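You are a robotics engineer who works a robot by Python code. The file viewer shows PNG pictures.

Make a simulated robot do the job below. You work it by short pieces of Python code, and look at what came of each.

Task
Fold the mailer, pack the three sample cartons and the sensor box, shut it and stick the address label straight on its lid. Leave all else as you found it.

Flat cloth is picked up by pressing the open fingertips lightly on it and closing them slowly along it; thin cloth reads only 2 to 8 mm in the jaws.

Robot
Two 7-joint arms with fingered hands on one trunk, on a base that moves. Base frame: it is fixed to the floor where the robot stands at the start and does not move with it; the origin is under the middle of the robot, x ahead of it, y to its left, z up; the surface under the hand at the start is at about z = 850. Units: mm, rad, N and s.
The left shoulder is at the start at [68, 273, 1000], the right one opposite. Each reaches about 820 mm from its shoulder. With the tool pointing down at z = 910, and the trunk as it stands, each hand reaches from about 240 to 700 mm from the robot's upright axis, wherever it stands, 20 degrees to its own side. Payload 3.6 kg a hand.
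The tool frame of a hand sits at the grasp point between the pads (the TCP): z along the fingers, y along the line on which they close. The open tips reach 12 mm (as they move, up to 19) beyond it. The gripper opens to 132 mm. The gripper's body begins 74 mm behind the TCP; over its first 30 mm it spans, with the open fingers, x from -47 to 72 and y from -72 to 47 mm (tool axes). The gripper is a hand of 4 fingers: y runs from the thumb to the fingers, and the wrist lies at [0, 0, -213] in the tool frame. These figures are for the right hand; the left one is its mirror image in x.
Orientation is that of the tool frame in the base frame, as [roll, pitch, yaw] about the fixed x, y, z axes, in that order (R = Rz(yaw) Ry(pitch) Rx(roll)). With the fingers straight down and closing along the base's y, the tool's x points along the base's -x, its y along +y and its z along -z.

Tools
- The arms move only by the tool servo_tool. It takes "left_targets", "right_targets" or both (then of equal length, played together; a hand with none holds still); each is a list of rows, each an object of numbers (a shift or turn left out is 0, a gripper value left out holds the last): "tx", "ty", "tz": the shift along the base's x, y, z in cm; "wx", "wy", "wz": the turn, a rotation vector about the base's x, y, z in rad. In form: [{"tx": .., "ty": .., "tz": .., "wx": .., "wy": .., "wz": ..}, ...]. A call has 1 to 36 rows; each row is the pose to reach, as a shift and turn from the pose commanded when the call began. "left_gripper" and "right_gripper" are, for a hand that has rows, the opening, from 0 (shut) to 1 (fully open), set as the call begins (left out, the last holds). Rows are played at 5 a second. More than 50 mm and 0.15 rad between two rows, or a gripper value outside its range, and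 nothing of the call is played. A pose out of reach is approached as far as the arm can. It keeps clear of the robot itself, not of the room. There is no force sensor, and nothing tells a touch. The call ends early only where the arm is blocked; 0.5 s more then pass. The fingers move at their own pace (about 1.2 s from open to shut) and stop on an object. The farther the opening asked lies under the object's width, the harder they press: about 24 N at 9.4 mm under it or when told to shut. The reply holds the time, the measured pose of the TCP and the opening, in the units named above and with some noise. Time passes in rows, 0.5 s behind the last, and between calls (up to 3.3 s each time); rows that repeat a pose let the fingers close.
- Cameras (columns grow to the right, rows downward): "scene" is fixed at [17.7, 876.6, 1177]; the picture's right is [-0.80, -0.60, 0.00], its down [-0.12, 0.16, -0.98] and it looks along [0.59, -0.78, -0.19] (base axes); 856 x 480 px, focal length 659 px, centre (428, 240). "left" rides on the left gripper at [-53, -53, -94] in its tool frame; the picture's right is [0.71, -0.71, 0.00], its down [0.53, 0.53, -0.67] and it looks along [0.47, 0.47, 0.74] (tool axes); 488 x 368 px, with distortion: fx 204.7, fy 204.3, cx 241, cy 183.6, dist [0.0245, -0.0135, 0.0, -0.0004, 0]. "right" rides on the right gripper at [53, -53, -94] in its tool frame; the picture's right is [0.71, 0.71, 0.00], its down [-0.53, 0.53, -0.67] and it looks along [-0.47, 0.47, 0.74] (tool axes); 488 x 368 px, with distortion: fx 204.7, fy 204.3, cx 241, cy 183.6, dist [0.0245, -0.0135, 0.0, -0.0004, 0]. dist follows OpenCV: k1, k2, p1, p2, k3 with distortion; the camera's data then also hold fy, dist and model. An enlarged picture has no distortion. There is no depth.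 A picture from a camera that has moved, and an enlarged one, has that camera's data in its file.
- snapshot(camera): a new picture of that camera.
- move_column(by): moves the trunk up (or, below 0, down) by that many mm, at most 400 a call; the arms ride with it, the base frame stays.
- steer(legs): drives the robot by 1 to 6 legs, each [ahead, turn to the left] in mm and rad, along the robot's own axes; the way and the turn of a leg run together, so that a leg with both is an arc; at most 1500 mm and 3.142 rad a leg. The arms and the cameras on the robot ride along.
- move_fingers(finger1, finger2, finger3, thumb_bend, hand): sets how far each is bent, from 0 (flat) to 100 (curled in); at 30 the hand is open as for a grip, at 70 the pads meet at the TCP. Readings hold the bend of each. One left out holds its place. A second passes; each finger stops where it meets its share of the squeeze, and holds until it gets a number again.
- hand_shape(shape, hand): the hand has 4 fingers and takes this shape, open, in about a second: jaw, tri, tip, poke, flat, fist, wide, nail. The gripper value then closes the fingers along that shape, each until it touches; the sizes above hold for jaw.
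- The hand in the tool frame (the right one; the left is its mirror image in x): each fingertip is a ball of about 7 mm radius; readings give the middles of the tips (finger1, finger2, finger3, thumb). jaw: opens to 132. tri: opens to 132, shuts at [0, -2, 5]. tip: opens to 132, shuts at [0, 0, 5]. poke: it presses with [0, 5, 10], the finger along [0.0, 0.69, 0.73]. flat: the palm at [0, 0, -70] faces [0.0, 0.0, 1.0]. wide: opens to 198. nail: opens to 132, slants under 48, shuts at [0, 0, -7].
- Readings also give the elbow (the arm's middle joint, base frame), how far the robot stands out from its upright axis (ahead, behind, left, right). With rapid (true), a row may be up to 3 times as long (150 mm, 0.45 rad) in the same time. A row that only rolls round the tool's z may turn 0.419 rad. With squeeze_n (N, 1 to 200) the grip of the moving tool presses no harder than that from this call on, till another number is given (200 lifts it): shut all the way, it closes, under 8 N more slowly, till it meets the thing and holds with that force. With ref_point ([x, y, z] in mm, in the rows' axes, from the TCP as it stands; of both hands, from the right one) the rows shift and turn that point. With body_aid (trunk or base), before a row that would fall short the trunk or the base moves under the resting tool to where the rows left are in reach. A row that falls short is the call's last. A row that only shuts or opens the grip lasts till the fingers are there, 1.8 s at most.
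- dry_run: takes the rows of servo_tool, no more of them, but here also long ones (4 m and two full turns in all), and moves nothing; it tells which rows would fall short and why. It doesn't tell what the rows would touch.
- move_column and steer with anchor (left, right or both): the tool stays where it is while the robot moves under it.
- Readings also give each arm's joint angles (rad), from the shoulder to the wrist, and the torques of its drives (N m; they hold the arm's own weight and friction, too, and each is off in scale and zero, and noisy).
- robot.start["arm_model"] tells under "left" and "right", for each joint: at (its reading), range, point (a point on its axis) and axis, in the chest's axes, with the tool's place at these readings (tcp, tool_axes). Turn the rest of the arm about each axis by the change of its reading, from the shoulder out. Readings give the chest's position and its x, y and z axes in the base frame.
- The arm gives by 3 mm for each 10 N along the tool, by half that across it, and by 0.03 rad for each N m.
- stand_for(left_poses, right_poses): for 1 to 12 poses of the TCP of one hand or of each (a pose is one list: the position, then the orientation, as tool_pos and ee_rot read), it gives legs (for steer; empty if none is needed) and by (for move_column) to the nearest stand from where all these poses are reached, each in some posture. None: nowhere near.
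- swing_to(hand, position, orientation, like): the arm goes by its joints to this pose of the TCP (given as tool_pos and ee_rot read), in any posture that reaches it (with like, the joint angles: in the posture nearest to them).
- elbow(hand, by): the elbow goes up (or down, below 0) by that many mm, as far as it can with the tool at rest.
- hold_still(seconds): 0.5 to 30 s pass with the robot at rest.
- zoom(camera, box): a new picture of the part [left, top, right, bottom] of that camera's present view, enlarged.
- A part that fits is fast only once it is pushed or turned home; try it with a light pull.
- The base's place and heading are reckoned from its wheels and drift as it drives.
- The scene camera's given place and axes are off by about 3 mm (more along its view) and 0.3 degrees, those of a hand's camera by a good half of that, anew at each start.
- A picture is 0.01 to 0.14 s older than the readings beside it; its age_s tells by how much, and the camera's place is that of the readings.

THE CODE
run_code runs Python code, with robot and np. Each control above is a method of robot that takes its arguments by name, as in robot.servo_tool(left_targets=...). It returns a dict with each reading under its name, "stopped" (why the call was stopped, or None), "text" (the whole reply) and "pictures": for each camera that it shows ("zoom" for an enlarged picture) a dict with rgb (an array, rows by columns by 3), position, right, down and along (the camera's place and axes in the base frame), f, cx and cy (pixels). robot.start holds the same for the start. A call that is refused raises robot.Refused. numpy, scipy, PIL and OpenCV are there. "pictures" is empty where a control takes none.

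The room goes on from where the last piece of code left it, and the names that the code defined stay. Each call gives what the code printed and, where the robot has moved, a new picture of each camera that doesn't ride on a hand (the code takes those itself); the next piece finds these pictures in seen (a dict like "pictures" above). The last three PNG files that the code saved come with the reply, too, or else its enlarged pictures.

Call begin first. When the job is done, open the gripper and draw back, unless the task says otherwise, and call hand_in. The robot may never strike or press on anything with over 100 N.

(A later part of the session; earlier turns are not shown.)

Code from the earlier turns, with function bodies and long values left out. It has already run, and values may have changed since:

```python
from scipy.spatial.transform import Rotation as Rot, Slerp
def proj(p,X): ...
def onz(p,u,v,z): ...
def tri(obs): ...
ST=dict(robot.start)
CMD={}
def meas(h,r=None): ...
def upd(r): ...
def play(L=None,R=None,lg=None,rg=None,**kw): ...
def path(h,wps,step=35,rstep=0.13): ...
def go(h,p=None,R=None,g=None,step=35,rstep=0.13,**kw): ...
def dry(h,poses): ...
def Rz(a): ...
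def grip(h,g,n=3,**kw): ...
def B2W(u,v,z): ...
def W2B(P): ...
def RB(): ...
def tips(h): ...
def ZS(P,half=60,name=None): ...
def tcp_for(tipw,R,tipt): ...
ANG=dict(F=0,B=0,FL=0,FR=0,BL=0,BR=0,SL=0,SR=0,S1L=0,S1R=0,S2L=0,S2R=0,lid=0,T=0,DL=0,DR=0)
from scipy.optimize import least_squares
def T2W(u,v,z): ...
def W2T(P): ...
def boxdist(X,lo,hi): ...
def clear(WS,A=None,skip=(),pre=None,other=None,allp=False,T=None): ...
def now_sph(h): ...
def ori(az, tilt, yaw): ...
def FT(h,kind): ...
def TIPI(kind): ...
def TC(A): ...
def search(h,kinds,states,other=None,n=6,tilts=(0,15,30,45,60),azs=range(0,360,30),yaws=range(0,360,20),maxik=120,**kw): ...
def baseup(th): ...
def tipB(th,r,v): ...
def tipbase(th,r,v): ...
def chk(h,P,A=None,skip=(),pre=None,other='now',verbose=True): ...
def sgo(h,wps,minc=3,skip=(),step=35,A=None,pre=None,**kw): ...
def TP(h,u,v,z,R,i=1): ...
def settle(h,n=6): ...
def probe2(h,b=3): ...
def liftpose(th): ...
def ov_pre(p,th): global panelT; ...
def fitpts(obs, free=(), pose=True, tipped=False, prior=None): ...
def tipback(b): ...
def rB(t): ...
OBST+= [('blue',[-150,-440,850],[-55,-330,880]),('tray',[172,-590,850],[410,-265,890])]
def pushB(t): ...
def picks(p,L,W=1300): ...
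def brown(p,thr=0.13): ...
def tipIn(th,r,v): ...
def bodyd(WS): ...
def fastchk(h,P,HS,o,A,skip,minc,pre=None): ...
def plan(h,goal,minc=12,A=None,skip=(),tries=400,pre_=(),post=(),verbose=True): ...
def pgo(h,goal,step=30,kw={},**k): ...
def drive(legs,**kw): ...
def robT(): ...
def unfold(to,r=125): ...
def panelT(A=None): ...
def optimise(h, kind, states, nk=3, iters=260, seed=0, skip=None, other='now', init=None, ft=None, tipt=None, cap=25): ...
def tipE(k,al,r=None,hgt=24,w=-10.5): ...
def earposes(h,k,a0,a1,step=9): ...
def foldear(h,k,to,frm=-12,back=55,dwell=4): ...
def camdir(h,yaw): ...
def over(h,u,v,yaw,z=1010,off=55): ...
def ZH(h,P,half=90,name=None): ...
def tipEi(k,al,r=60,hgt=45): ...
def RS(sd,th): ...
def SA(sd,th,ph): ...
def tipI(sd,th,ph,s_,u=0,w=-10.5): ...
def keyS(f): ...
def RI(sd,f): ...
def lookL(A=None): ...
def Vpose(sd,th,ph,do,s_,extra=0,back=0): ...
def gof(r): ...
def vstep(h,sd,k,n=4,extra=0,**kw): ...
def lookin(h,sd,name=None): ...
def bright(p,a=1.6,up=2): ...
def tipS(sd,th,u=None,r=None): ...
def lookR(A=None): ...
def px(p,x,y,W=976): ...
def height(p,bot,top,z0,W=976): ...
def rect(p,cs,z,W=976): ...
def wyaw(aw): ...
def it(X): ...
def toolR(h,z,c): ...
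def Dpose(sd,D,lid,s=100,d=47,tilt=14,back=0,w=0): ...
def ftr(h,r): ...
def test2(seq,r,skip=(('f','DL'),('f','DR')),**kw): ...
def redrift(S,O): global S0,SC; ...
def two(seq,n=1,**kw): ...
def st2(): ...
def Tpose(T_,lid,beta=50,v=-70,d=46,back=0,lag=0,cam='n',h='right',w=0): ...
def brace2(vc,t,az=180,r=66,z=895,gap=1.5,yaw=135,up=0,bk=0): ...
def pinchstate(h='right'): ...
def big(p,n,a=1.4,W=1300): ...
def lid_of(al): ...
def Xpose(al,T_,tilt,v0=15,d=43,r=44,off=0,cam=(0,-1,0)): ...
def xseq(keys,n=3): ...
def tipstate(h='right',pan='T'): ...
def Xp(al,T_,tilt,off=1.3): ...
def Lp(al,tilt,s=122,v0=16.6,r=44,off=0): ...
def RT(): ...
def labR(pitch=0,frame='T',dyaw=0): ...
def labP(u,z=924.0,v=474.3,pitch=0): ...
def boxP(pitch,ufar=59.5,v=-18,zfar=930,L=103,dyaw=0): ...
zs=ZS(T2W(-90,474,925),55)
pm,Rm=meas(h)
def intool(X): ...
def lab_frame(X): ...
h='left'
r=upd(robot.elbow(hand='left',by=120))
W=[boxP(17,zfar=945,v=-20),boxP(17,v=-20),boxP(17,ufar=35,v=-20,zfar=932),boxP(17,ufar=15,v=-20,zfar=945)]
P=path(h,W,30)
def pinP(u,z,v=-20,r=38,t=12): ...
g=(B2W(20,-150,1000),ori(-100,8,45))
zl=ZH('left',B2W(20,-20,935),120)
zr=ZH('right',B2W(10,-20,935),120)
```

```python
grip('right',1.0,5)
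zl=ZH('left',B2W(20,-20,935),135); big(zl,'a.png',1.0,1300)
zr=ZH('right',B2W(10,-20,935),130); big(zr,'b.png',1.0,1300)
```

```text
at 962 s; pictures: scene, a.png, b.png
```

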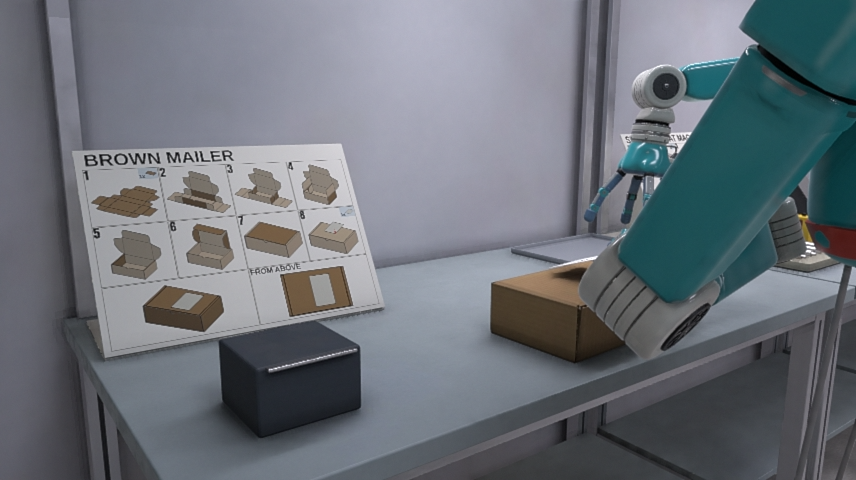

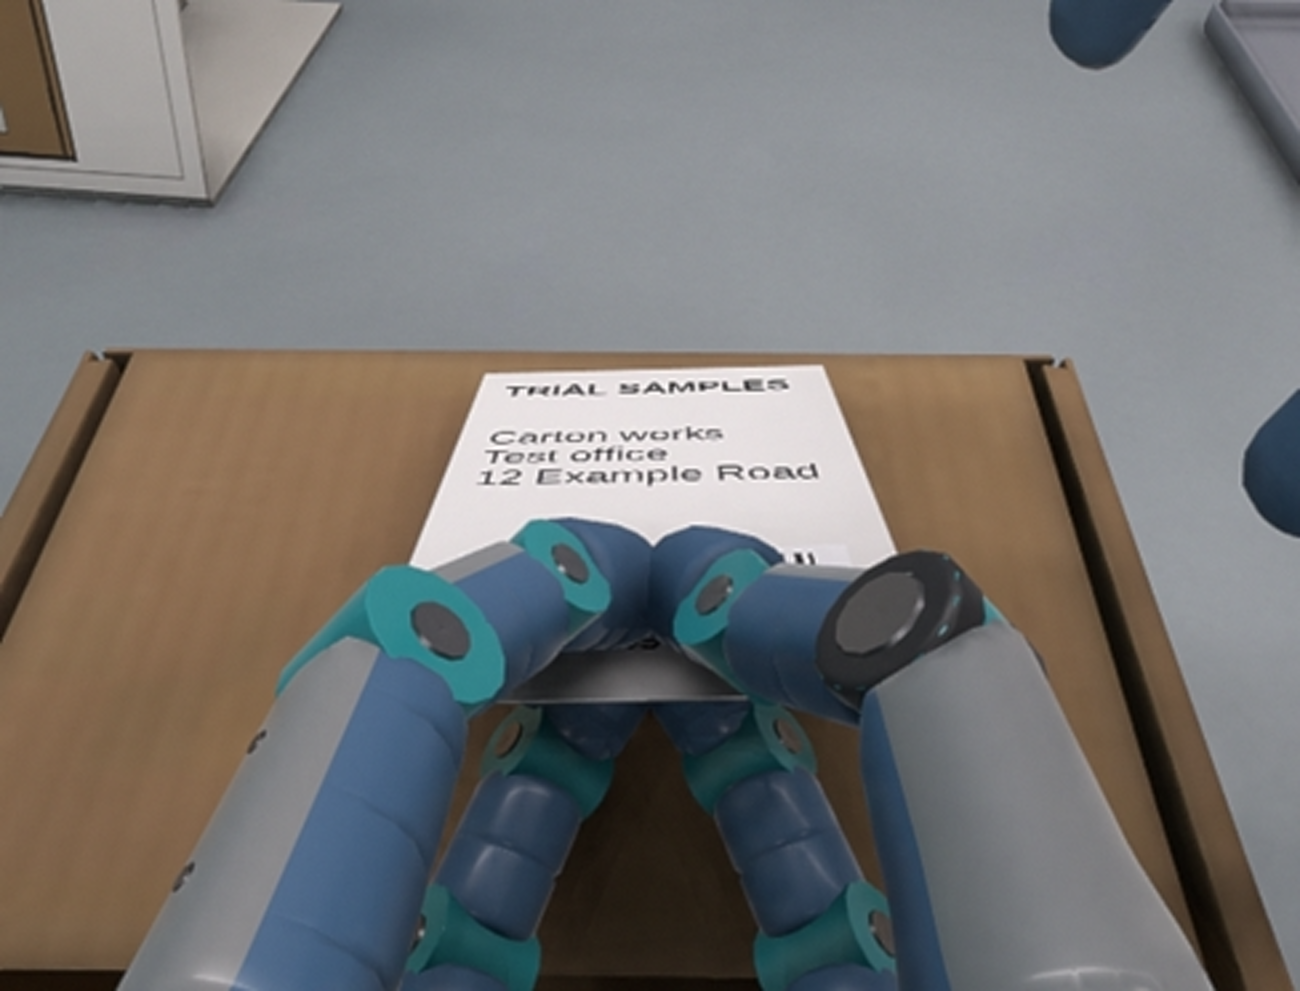

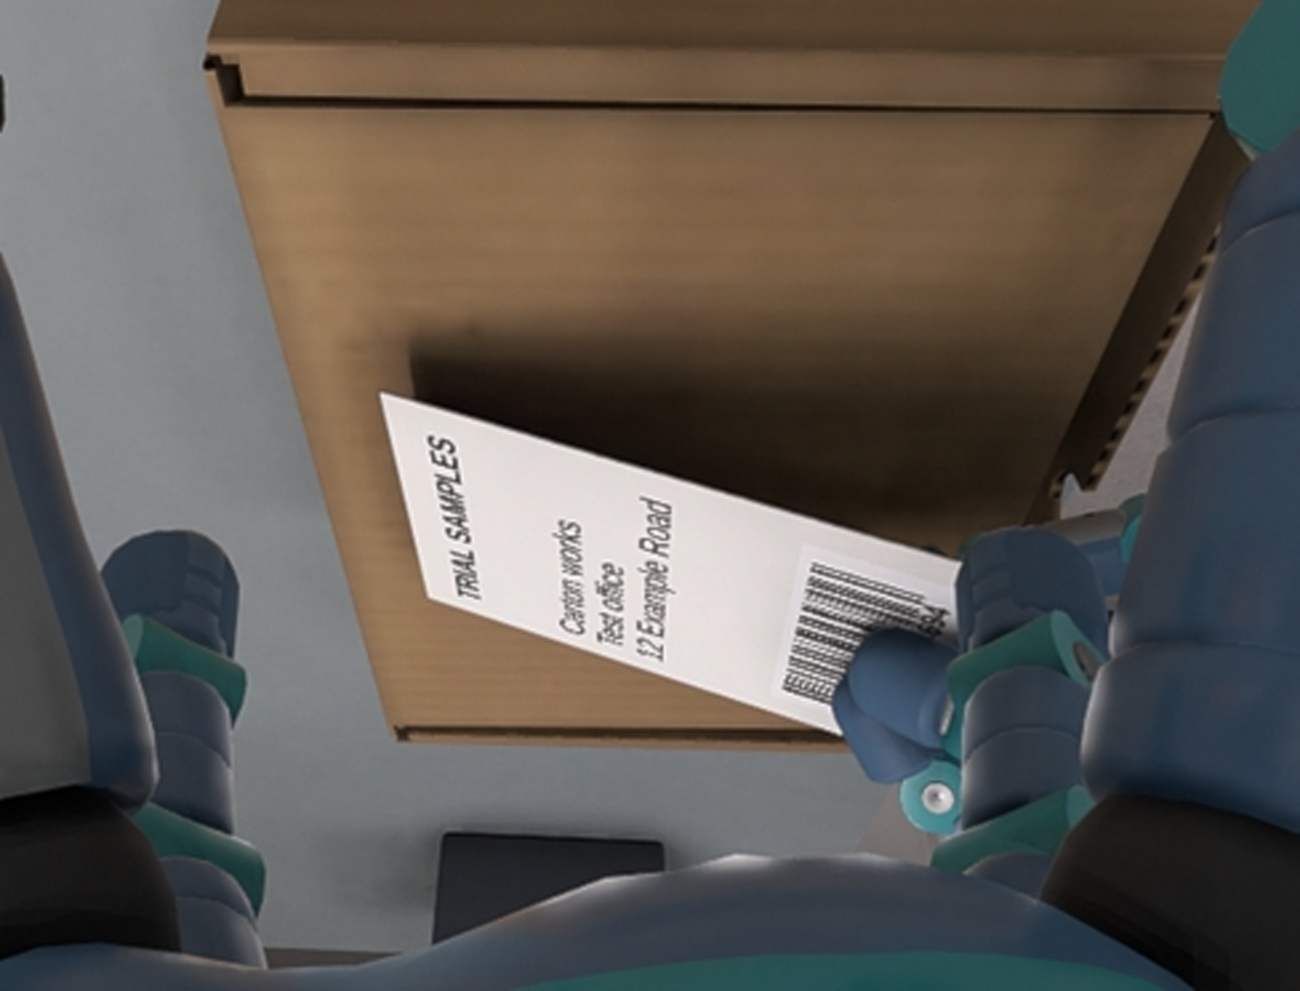

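```python
def rectpts(x,a,b):
    R=Rot.from_euler('zyx',x[3:6][[0,1,2]],degrees=True) if False else Rot.from_euler('ZYX',x[3:6],degrees=True)
    C=np.array([[a,b,0],[a,-b,0],[-a,-b,0],[-a,b,0]])/2.   # far-left, far-right, near-right, near-left
    Q=R.apply(C)+x[:3]; return Q
def rectfit(cons,x0,a,b,prior=None,W=1300):
    def res(x):
        Q=rectpts(x,a,b); Qw=B2W(Q[:,0],Q[:,1],Q[:,2]); r=[]
        for p,k,c in cons:
            c=np.array(px(p,*c,W)); uv=proj(p,Qw); s=np.linalg.norm(Qw.mean(0)-p['position'])/p['f']
            if isinstance(k,int): r+=list((uv[k]-c)*s)
            else:
                d=uv[k[1]]-uv[k[0]]; d/=np.linalg.norm(d); r.append(((c-uv[k[0]])@[d[1],-d[0]])*s)
        return np.r_[r,(x-x0)*(prior if prior is not None else 1e-3)]
    s=least_squares(res,np.array(x0,float)); print('pose',np.round(s.x,2).tolist(),'res',np.round(res(s.x)[:-6],1).tolist()); return s.x
np.set_printoptions(suppress=True)
lab_c=[(zl,0,(484,374)),(zl,1,(823,365)),(zl,(0,3),(411,562)),(zl,(1,2),(896,556)),(zl,(2,3),(600,700)),(zr,1,(380,392)),(zr,0,(428,597)),(zr,(1,2),(958,561)),(zr,(0,3),(838,733))]
xl=rectfit(lab_c,np.array([5,-20,958,0,17,0.]),114.3,76.2); print(rectpts(xl,114.3,76.2).round(1))
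lid_c=[(zl,0,(133,351)),(zl,1,(1024,357)),(zl,(0,3),(0,642)),(zl,(1,2),(1190,955)),(zl,(2,3),(50,970)),(zr,1,(222,108)),(zr,0,(394,727)),(zr,2,(1211,116)),(zr,(2,3),(1025,520)),(zr,(0,3),(820,730))]
xd=rectfit(lid_c,np.array([4,0,928,0,0,0.]),151,220.5); print(rectpts(xd,151,220.5).round(1))
print('left only'); rectfit([c for c in lid_c if c[0] is zl],xd,151,220.5,prior=np.array([0,0,0,0,1,1])+1e-3)
print('right only'); rectfit([c for c in lid_c if c[0] is zr],xd,151,220.5,prior=np.array([0,0,0,0,1,1])+1e-3)
print('label left only'); rectfit([c for c in lab_c if c[0] is zl],xl,114.3,76.2)
print((meas('left')[1]*CMD['left'][1].inv()).as_rotvec()*57.3)
```

```text
pose [3.13, -19.9, 955.41, -0.14, 18.46, -2.46] res [-0.3, -0.8, -0.2, -1.5, 1.3, -0.3, 0.7, 0.9, -0.7, 1.0, -0.7, -0.6, -1.1]
[[ 56.9  18.  935.8]
 [ 57.8 -58.1 938.9]
 [-50.6 -57.8 975.1]
 [-51.5  18.3 972. ]]
pose [2.79, 0.95, 923.37, -0.14, -1.03, -0.43] res [-1.0, -0.4, -2.3, -1.7, 0.8, 0.1, 1.0, -0.1, -0.6, -0.4, -1.2, 2.0, -1.0, -0.3, -1.2]
[[  78.6  111.   923.9]
 [  78.  -109.5  925.6]
 [ -73.  -109.1  922.8]
 [ -72.4  111.4  921.2]]
left only
pose [0.98, 0.1, 923.42, -0.82, -1.05, -0.47] res [0.3, -0.1, -0.2, -0.1, 0.1, -0.0, -0.2]
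right only
pose [3.05, 2.64, 923.16, 0.01, -0.85, 0.06] res [0.0, 0.3, -0.3, -0.3, 0.0, -0.2, -0.1, 0.0]
label left only
pose [3.2, -20.49, 953.9, 0.08, 18.7, -1.72] res [0.2, -0.0, -0.2, -0.0, 0.1, -0.1, -0.1]
[-0.   0.1  0.4]
at 962 s; pictures: none, as the robot has not moved
```

```python
print('label right only'); rectfit([c for c in lab_c if c[0] is zr],xl,114.3,76.2,prior=np.array([0,0,0,0,.3,.3])+1e-3)
h='left'; p,R=CMD[h]
Q=rectpts(xl,114.3,76.2); far=B2W(*Q[:2].mean(0)); axl=far-B2W(*Q[2:].mean(0)); axl/=np.linalg.norm(axl)
dR=Rz(-0.35)*Rot.from_rotvec(axl*np.radians(1.7))
p2=far+dR.apply(p-far)+RB().apply([2.3,0.3,-9])
go(h,p2,dR*R,step=3); grip(h,0.0,2)
zl=ZH('left',B2W(20,-20,930),135); big(zl,'a.png',1.0,1300)
zr=ZH('right',B2W(10,-20,930),130); big(zr,'b.png',1.0,1300)
print([(round(float(x[0])),str(x[1]),x[2]) for x in clear(now_sph(h),ANG,allp=True)[:3]],W2B(ST['left_tool_pos'])-W2B(CMD['left'][0]))
```

```text
label right only
pose [3.86, -20.36, 956.53, -0.26, 18.29, -2.21] res [0.0, -0.1, -0.0, 0.1, 0.1, -0.1]
[(14, 'f2m', 'lid'), (14, 'f2p', 'F'), (15, 'f2m', 'T')] [ 1.6 -0.  -0.7]
at 965 s; pictures: scene, a.png, b.png
```

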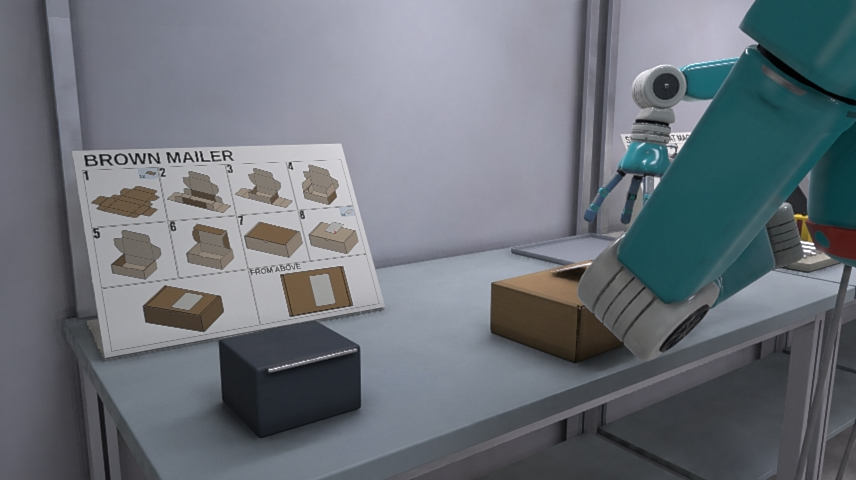

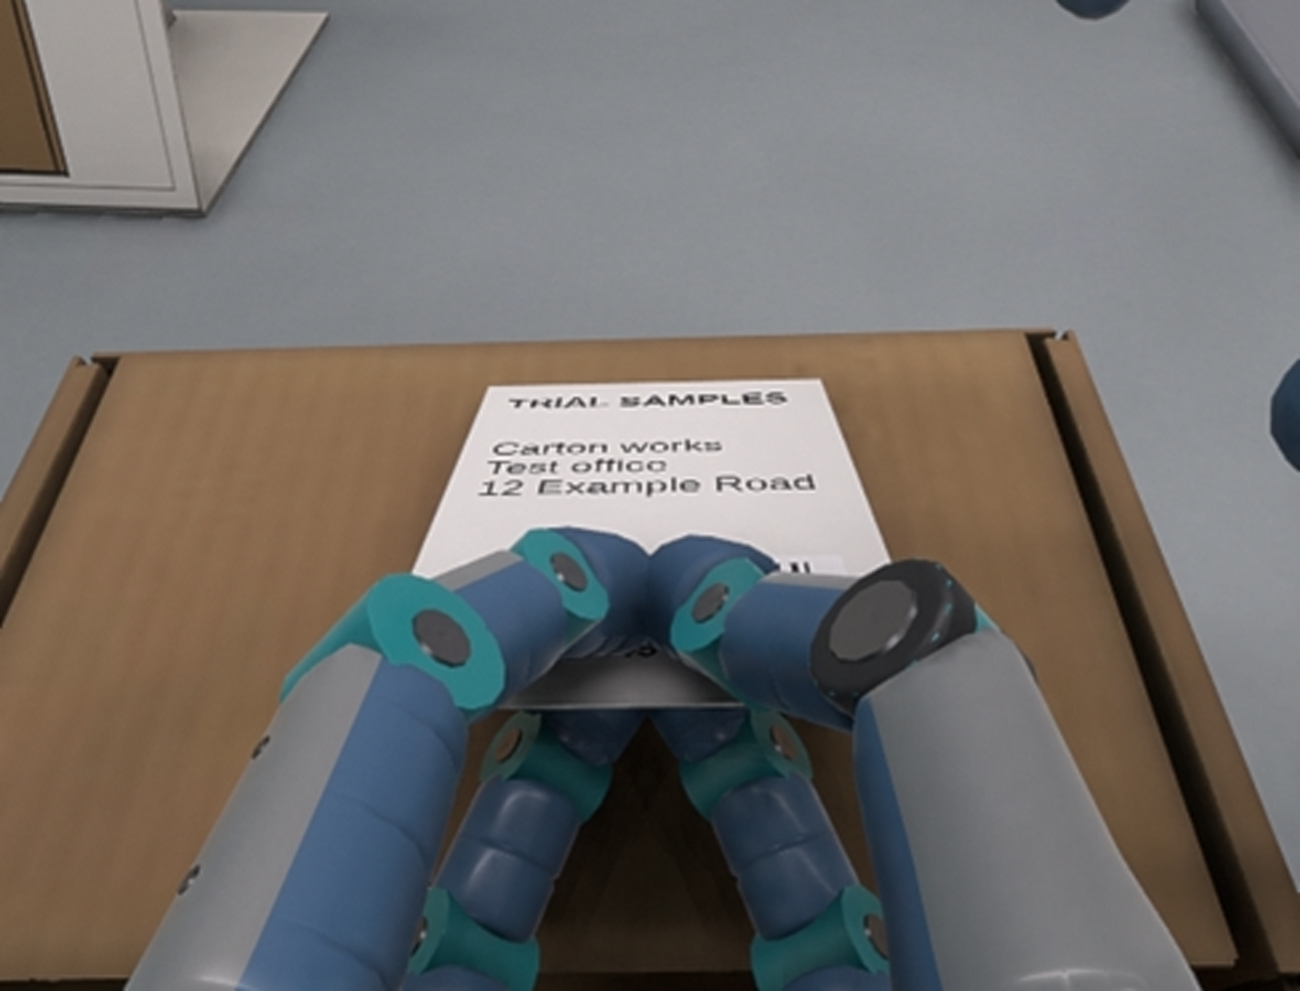

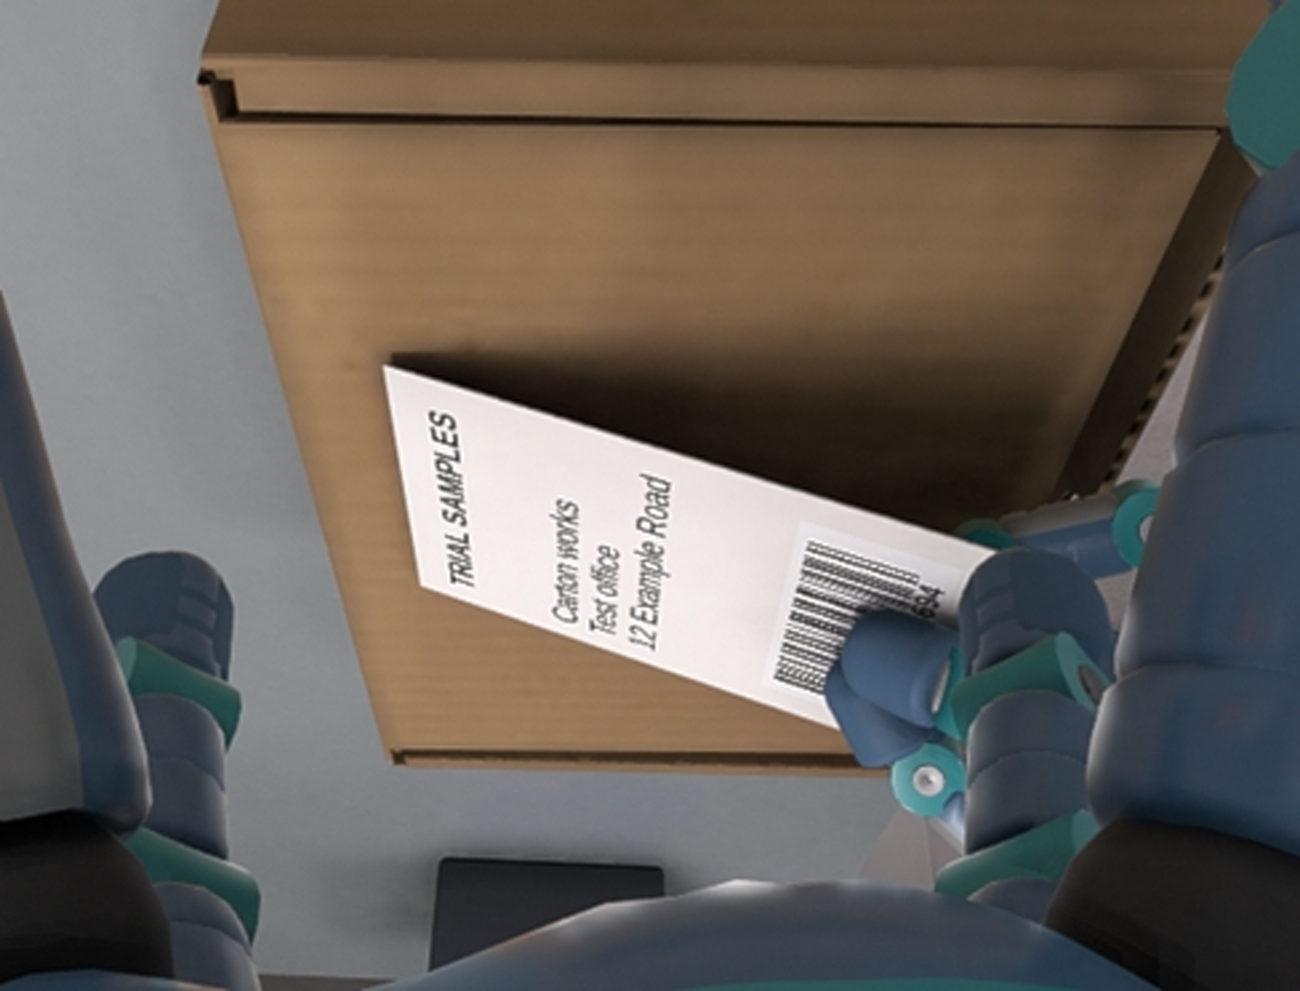

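```python
lab_c=[(zl,0,(488,387)),(zl,1,(820,379)),(zl,(0,3),(414,573)),(zl,(1,2),(891,561)),(zr,1,(384,365)),(zr,0,(420,585)),(zr,(1,2),(993,551)),(zr,(0,3),(838,729))]
xl=rectfit(lab_c,xl,114.3,76.2); Q=rectpts(xl,114.3,76.2); print(Q.round(1))
go('left',CMD['left'][0]+[0,0,-3.5],None,step=1.5)
h='right'
grip(h,gof(38),4)
sgo(h,[pinP(50,985),pinP(50,950)],minc=8,step=20)
print(W2B(tips(h)),W2B(ST['right_tool_pos'])-W2B(CMD[h][0]))
zl=ZH('left',B2W(20,-20,930),135); big(zl,'a.png',1.0,1300)
zr=ZH('right',B2W(30,-20,930),80); big(zr,'b.png',1.0,1300)
```

```text
pose [4.61, -19.9, 947.07, -0.76, 19.65, -0.84] res [-0.4, -0.9, -0.4, -1.5, 1.5, -0.5, 0.5, -1.1, 1.0, -0.9, -0.4, -0.7]
[[ 58.7  17.5 927.3]
 [ 58.1 -58.7 928.4]
 [-49.5 -57.3 966.8]
 [-48.9  18.9 965.8]]
  chk right (11.5, 'f0d', 'lid', 9) of 10 q [1.46, 0.13, -1.45, 0.82, 1.39, -1.21, -1.43]
[[ 51.  -45.5 947.3]
 [ 51.9   7.3 948.2]
 [103.3   7.7 959.1]
 [103.9 -45.4 959.5]] [ 1.4  1.4 -1.8]
at 972 s; pictures: scene, a.png, b.png
```

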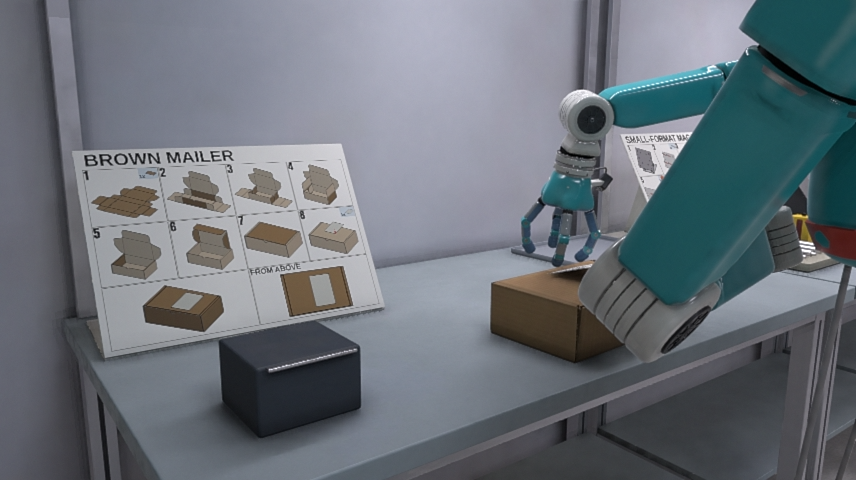

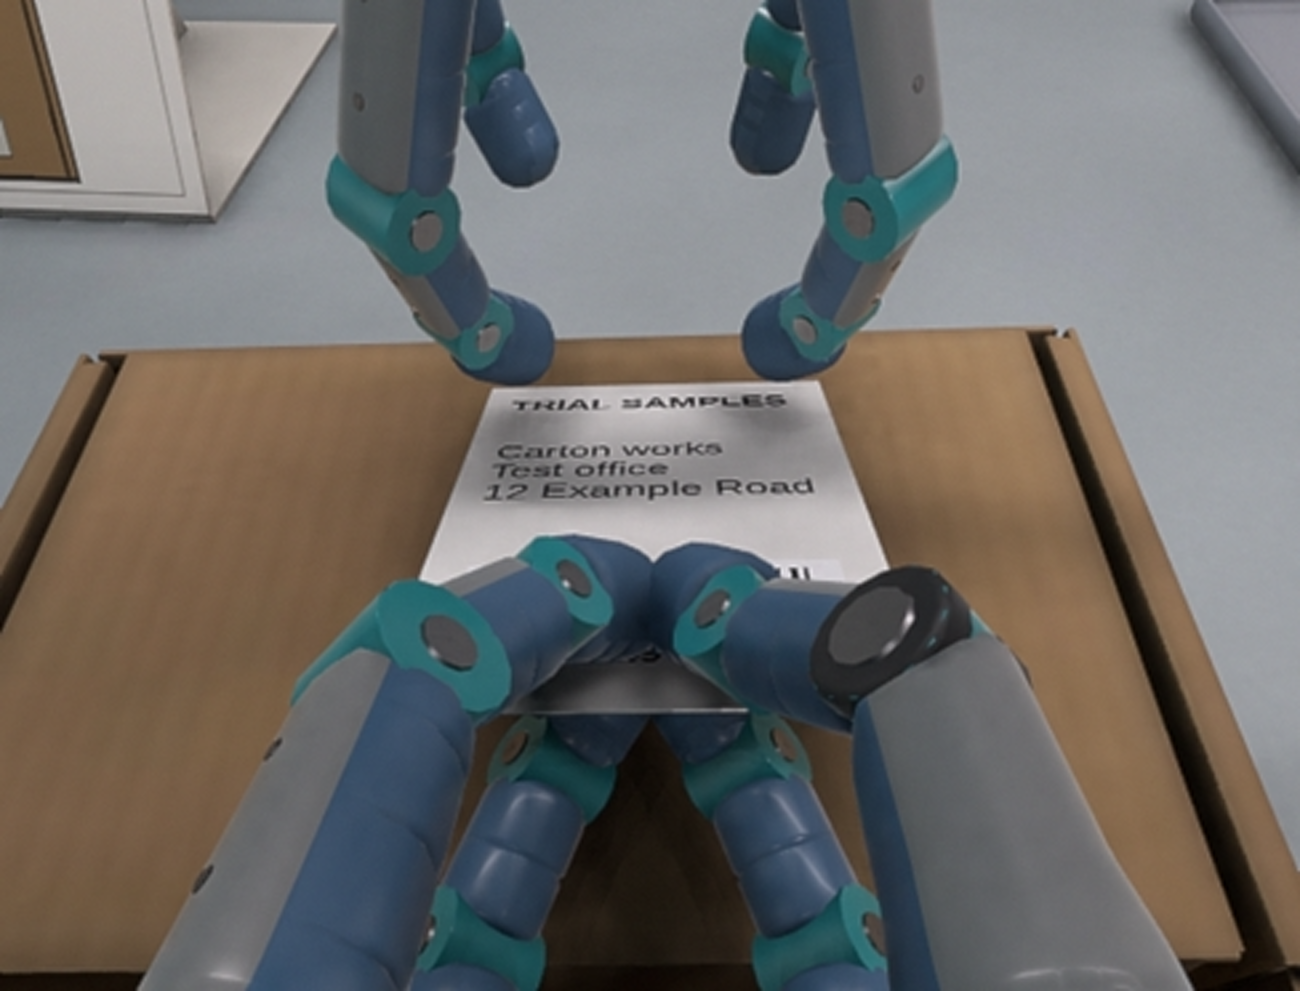

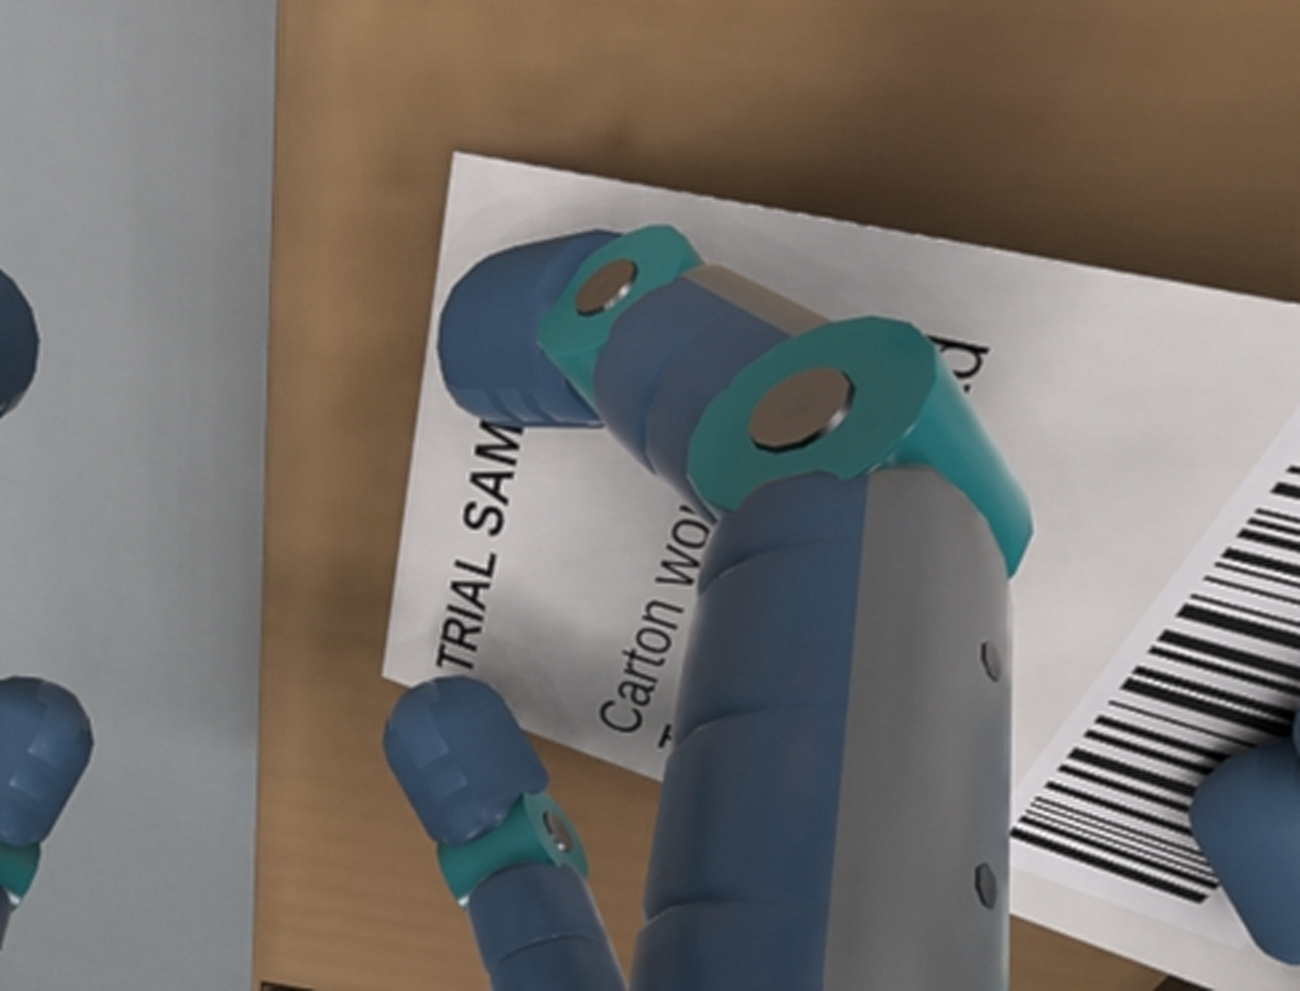

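```python
h='right'
for z in (944,941,939,937.5,936):
    play(R=[pinP(50,z)]*2)
    print(z,W2B(tips(h))[:2].round(1).tolist(),np.array(ST['right_fingertips'])[:2].round(1).tolist(),np.round(ST['right_joint torques'],1))
zl=ZH('left',B2W(20,-20,930),135); big(zl,'a.png',1.0,1300)
zr=ZH('right',B2W(30,-20,930),80); big(zr,'b.png',1.0,1300)
```

```text
944 [[49.6, -46.2, 941.7], [50.5, 6.6, 942.6]] [[38.4, 0.5, 5.8], [0.2, 37.0, 5.2]] [19.   3.8  5.3  0.5 -0.2 -0.1 -0. ]
941 [[50.4, -47.1, 939.6], [51.2, 6.1, 939.3]] [[38.3, 0.0, 4.6], [0.2, 37.0, 5.2]] [18.8  3.1  5.   0.6 -0.1 -0.  -0. ]
939 [[50.9, -46.3, 938.9], [50.7, 5.9, 939.2]] [[37.1, 0.1, 5.5], [0.2, 37.0, 5.2]] [16.8  2.4  4.7  0.4  0.  -0.1 -0. ]
937.5 [[50.3, -46.1, 938.8], [50.1, 6.1, 939.2]] [[37.1, 0.1, 5.5], [0.2, 37.0, 5.2]] [15.2  1.3  4.   0.6  0.3 -0.4 -0. ]
936 [[50.9, -46.2, 939.2], [50.7, 5.9, 939.6]] [[37.1, 0.1, 5.5], [0.2, 37.0, 5.2]] [14.   1.   3.6  1.2  0.5 -0.5 -0. ]
at 976 s; pictures: scene, a.png, b.png
```

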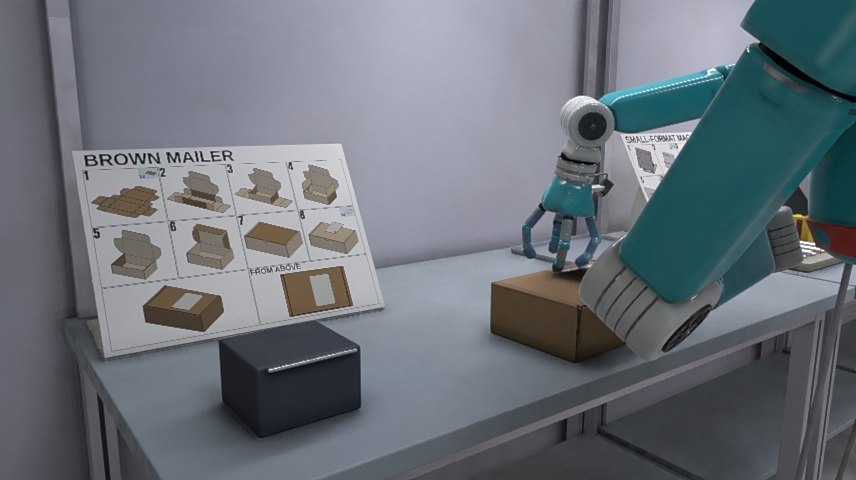

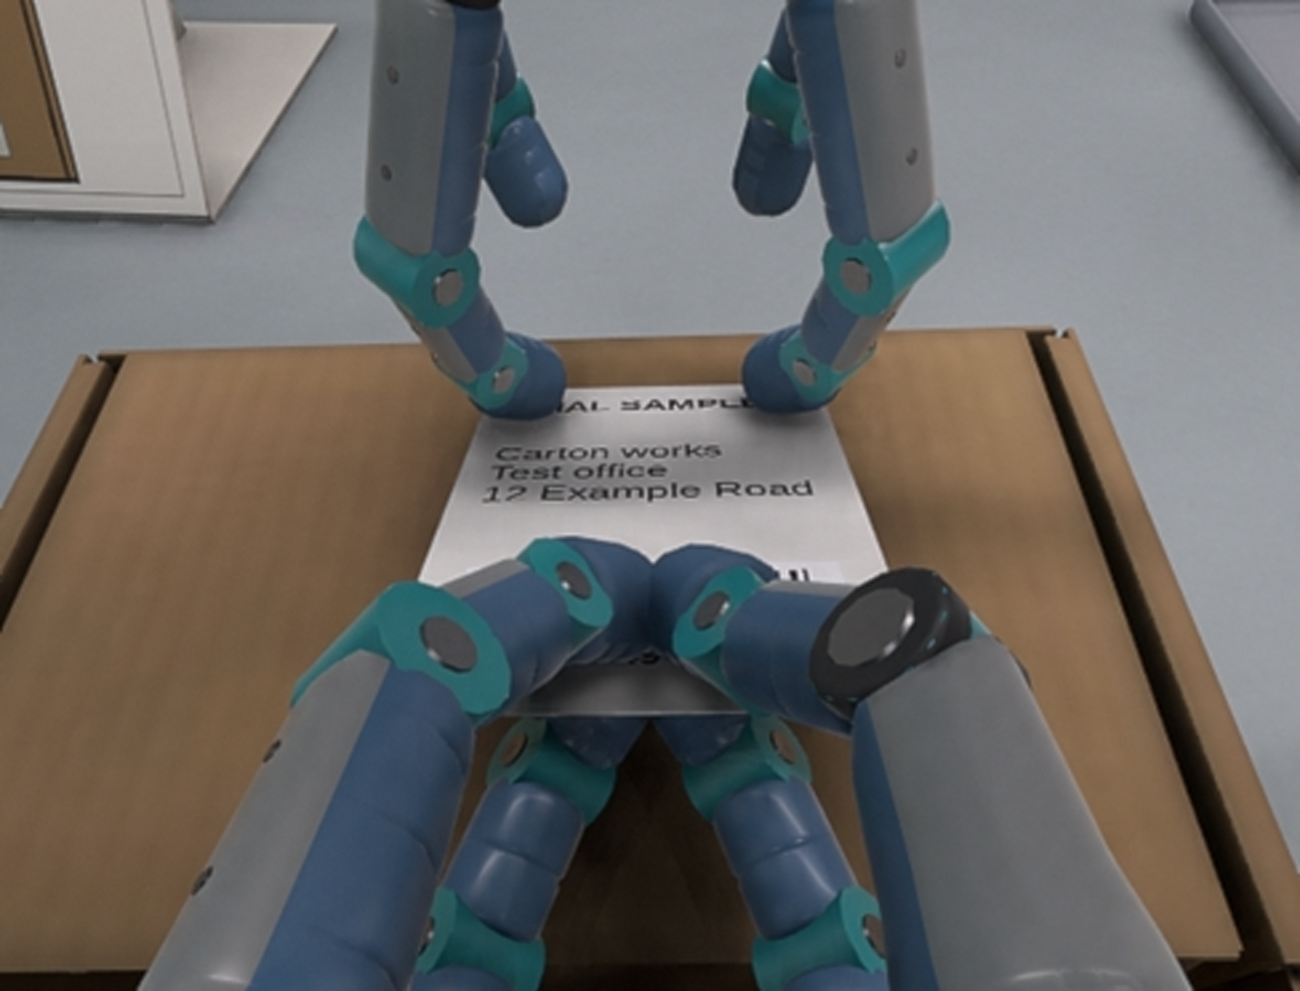

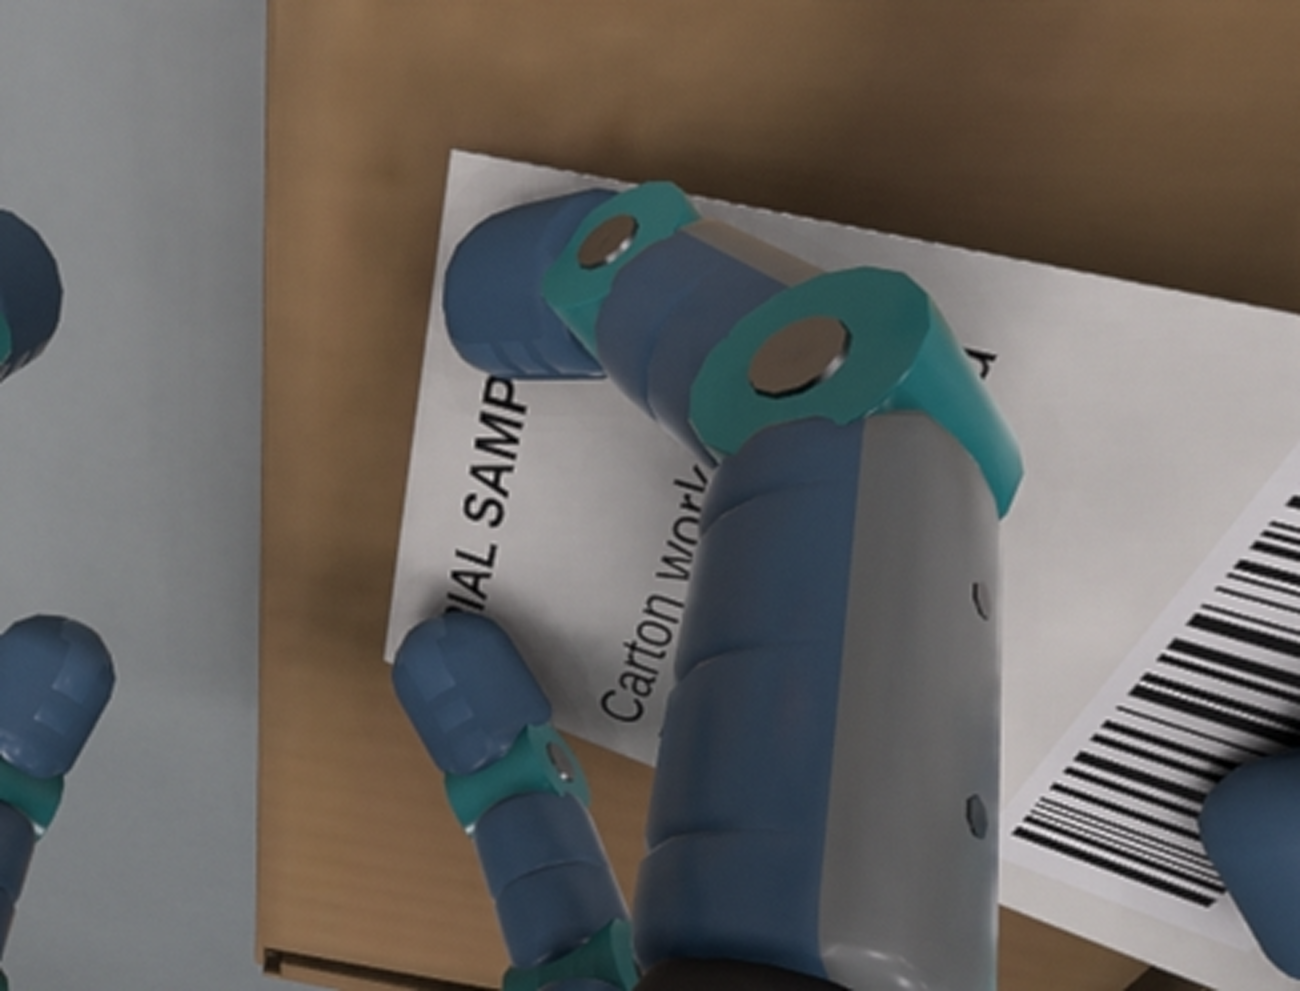

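```python
h='left'; p,R=CMD[h]
play(L=[(p+[0,0,1],R),(p+[0,0,2],R),(p+[0,0,2],R),(p+[0,0,2],R)],lg=gof(17))
print([(round(float(x[0])),str(x[1]),x[2]) for x in clear(now_sph(h),ANG,allp=True)[:3]],W2B(tips(h)))
zl=ZH('left',B2W(20,-20,930),135); big(zl,'a.png',1.0,1000)
play(L=[(p+RB().apply([-d,0,2-0.1*d]),R) for d in (3,6,9,12,15,18,21,24,28,32,36)])
print(W2B(tips('right'))[:2].round(1).tolist(),np.round(ST['right_joint torques'],1))
zl=ZH('left',B2W(0,-20,930),135); big(zl,'b.png',1.0,1300)
zr=ZH('right',B2W(10,-20,930),110); big(zr,'c.png',1.0,1300)
```

```text
[(4, 'f2m', 'lid'), (5, 'f2p', 'F'), (6, 'f2m', 'T')] [[-31.7  -6.5 972.2]
 [-37.1  -5.1 948.8]
 [-38.8 -31.5 948.3]
 [-31.3 -29.3 971.7]]
[[47.0, -47.4, 934.8], [48.1, 6.2, 934.9]] [16.7  3.2  4.8  0.6 -0.1  0.3  0. ]
at 982 s; pictures: scene, a.png, b.png, c.png
```

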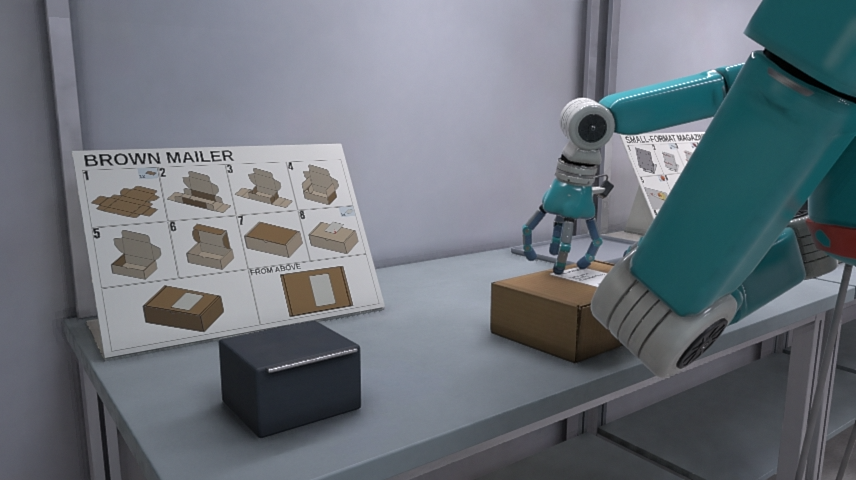

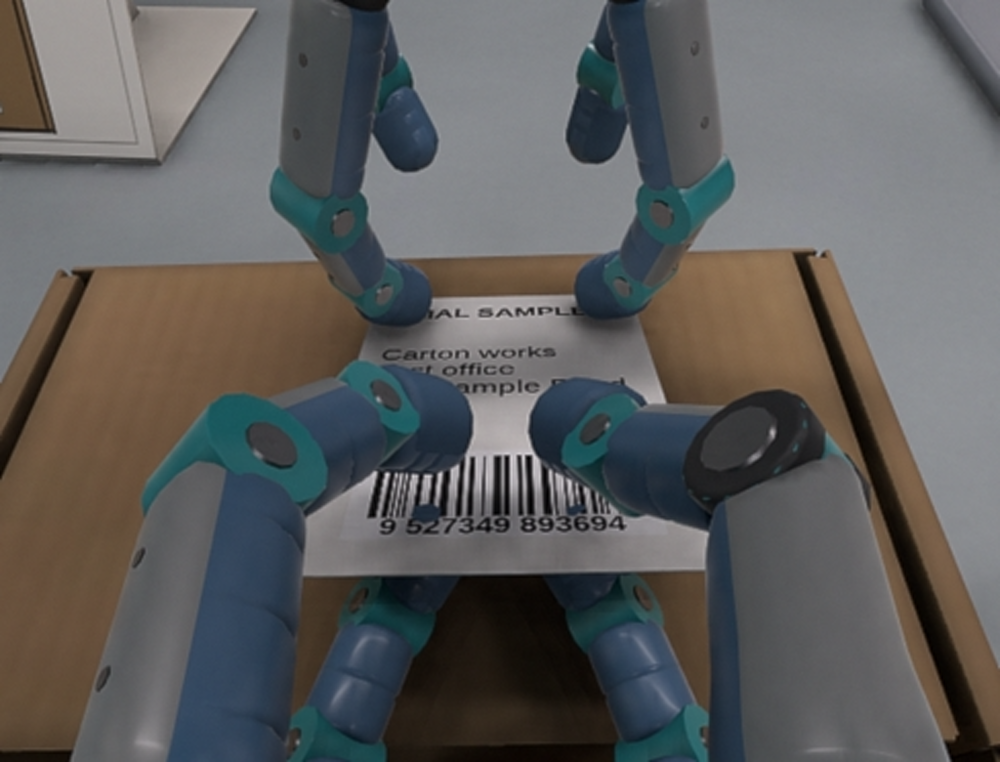

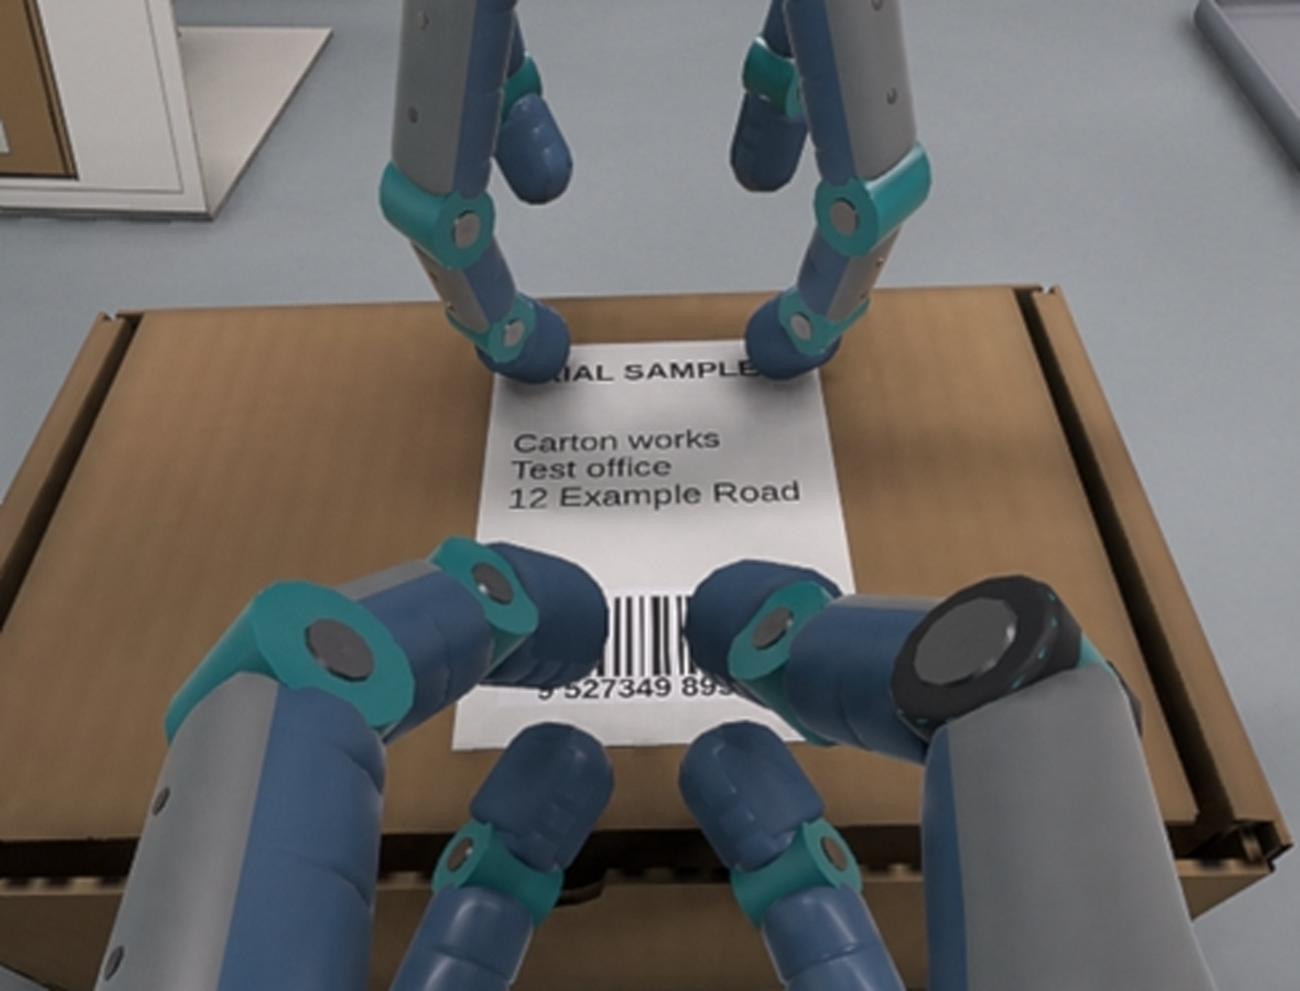

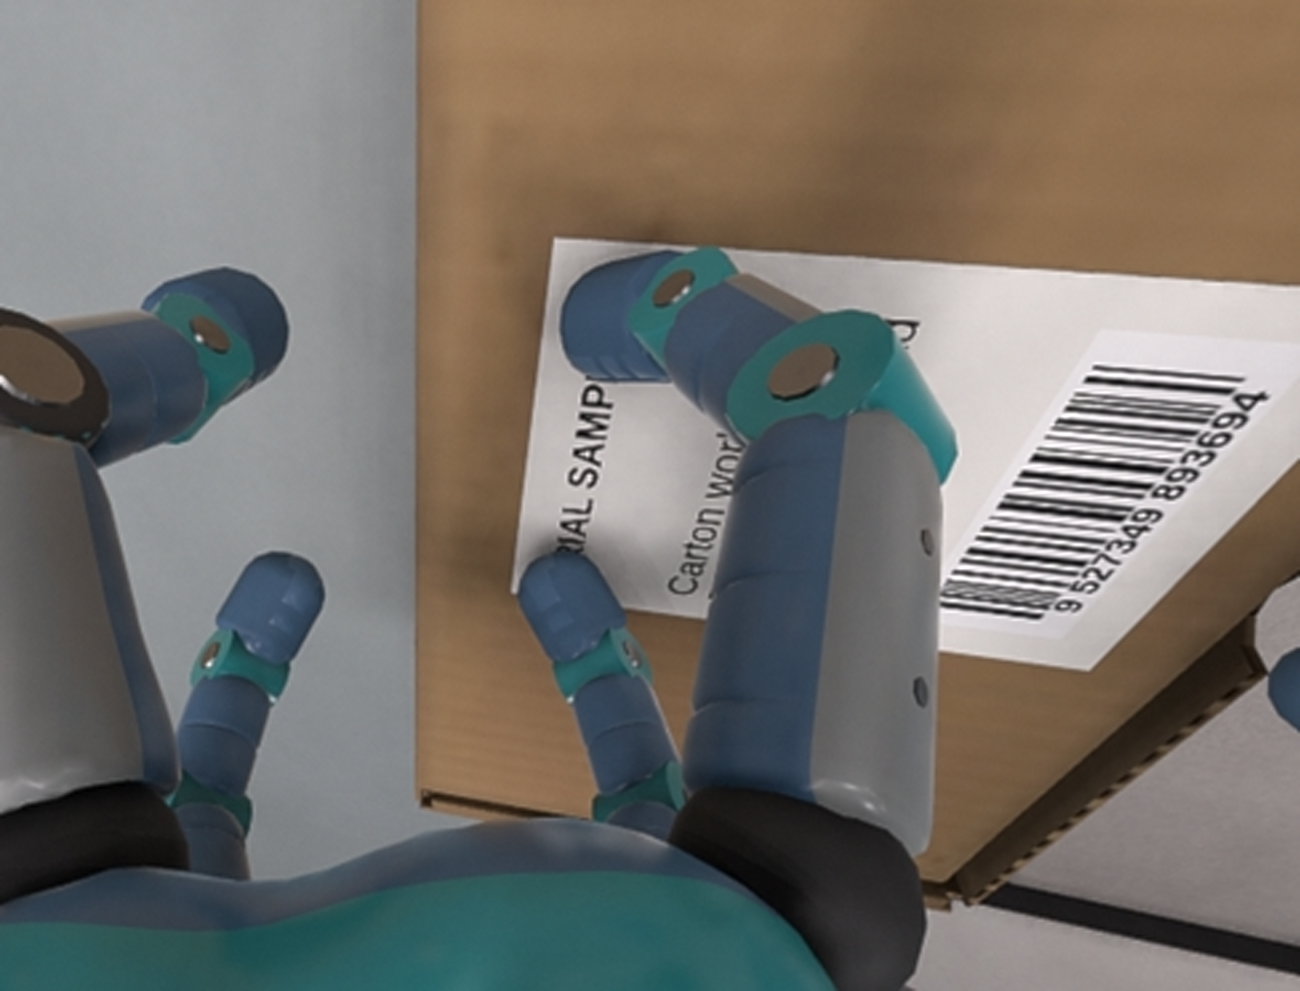

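```python
h='left'; p,R=CMD[h]
sgo(h,[(p+RB().apply([0,15,25]),None),(B2W(-40,230,1010),labR(25,'B'))],minc=2,step=25)
h='right'
play(R=[pinP(50,z) for z in (939,943,950)])
sgo(h,[(B2W(45,-20,1010),ori(0,0,45)),(B2W(0,40,1020),ori(0,0,45))],minc=5)
grip(h,1.0,4)
zr=ZH('right',B2W(3,-10,926),130); big(zr,'c.png',1.0,1300)
zs=ZS(B2W(0,0,915),95); big(zs,'a.png',1.3)
```

```text
chk left (18.3, 'f2m', 'F', 0) of 12 q [0.25, 0.79, -0.8, 2.37, 2.82, 1.4, 0.42]
  chk right (39.9, 'f0d', 'lid', 0) of 5 q [1.56, 0.07, -1.34, 0.9, 1.55, -1.47, -1.33]
at 989 s; pictures: scene, c.png, a.png
```

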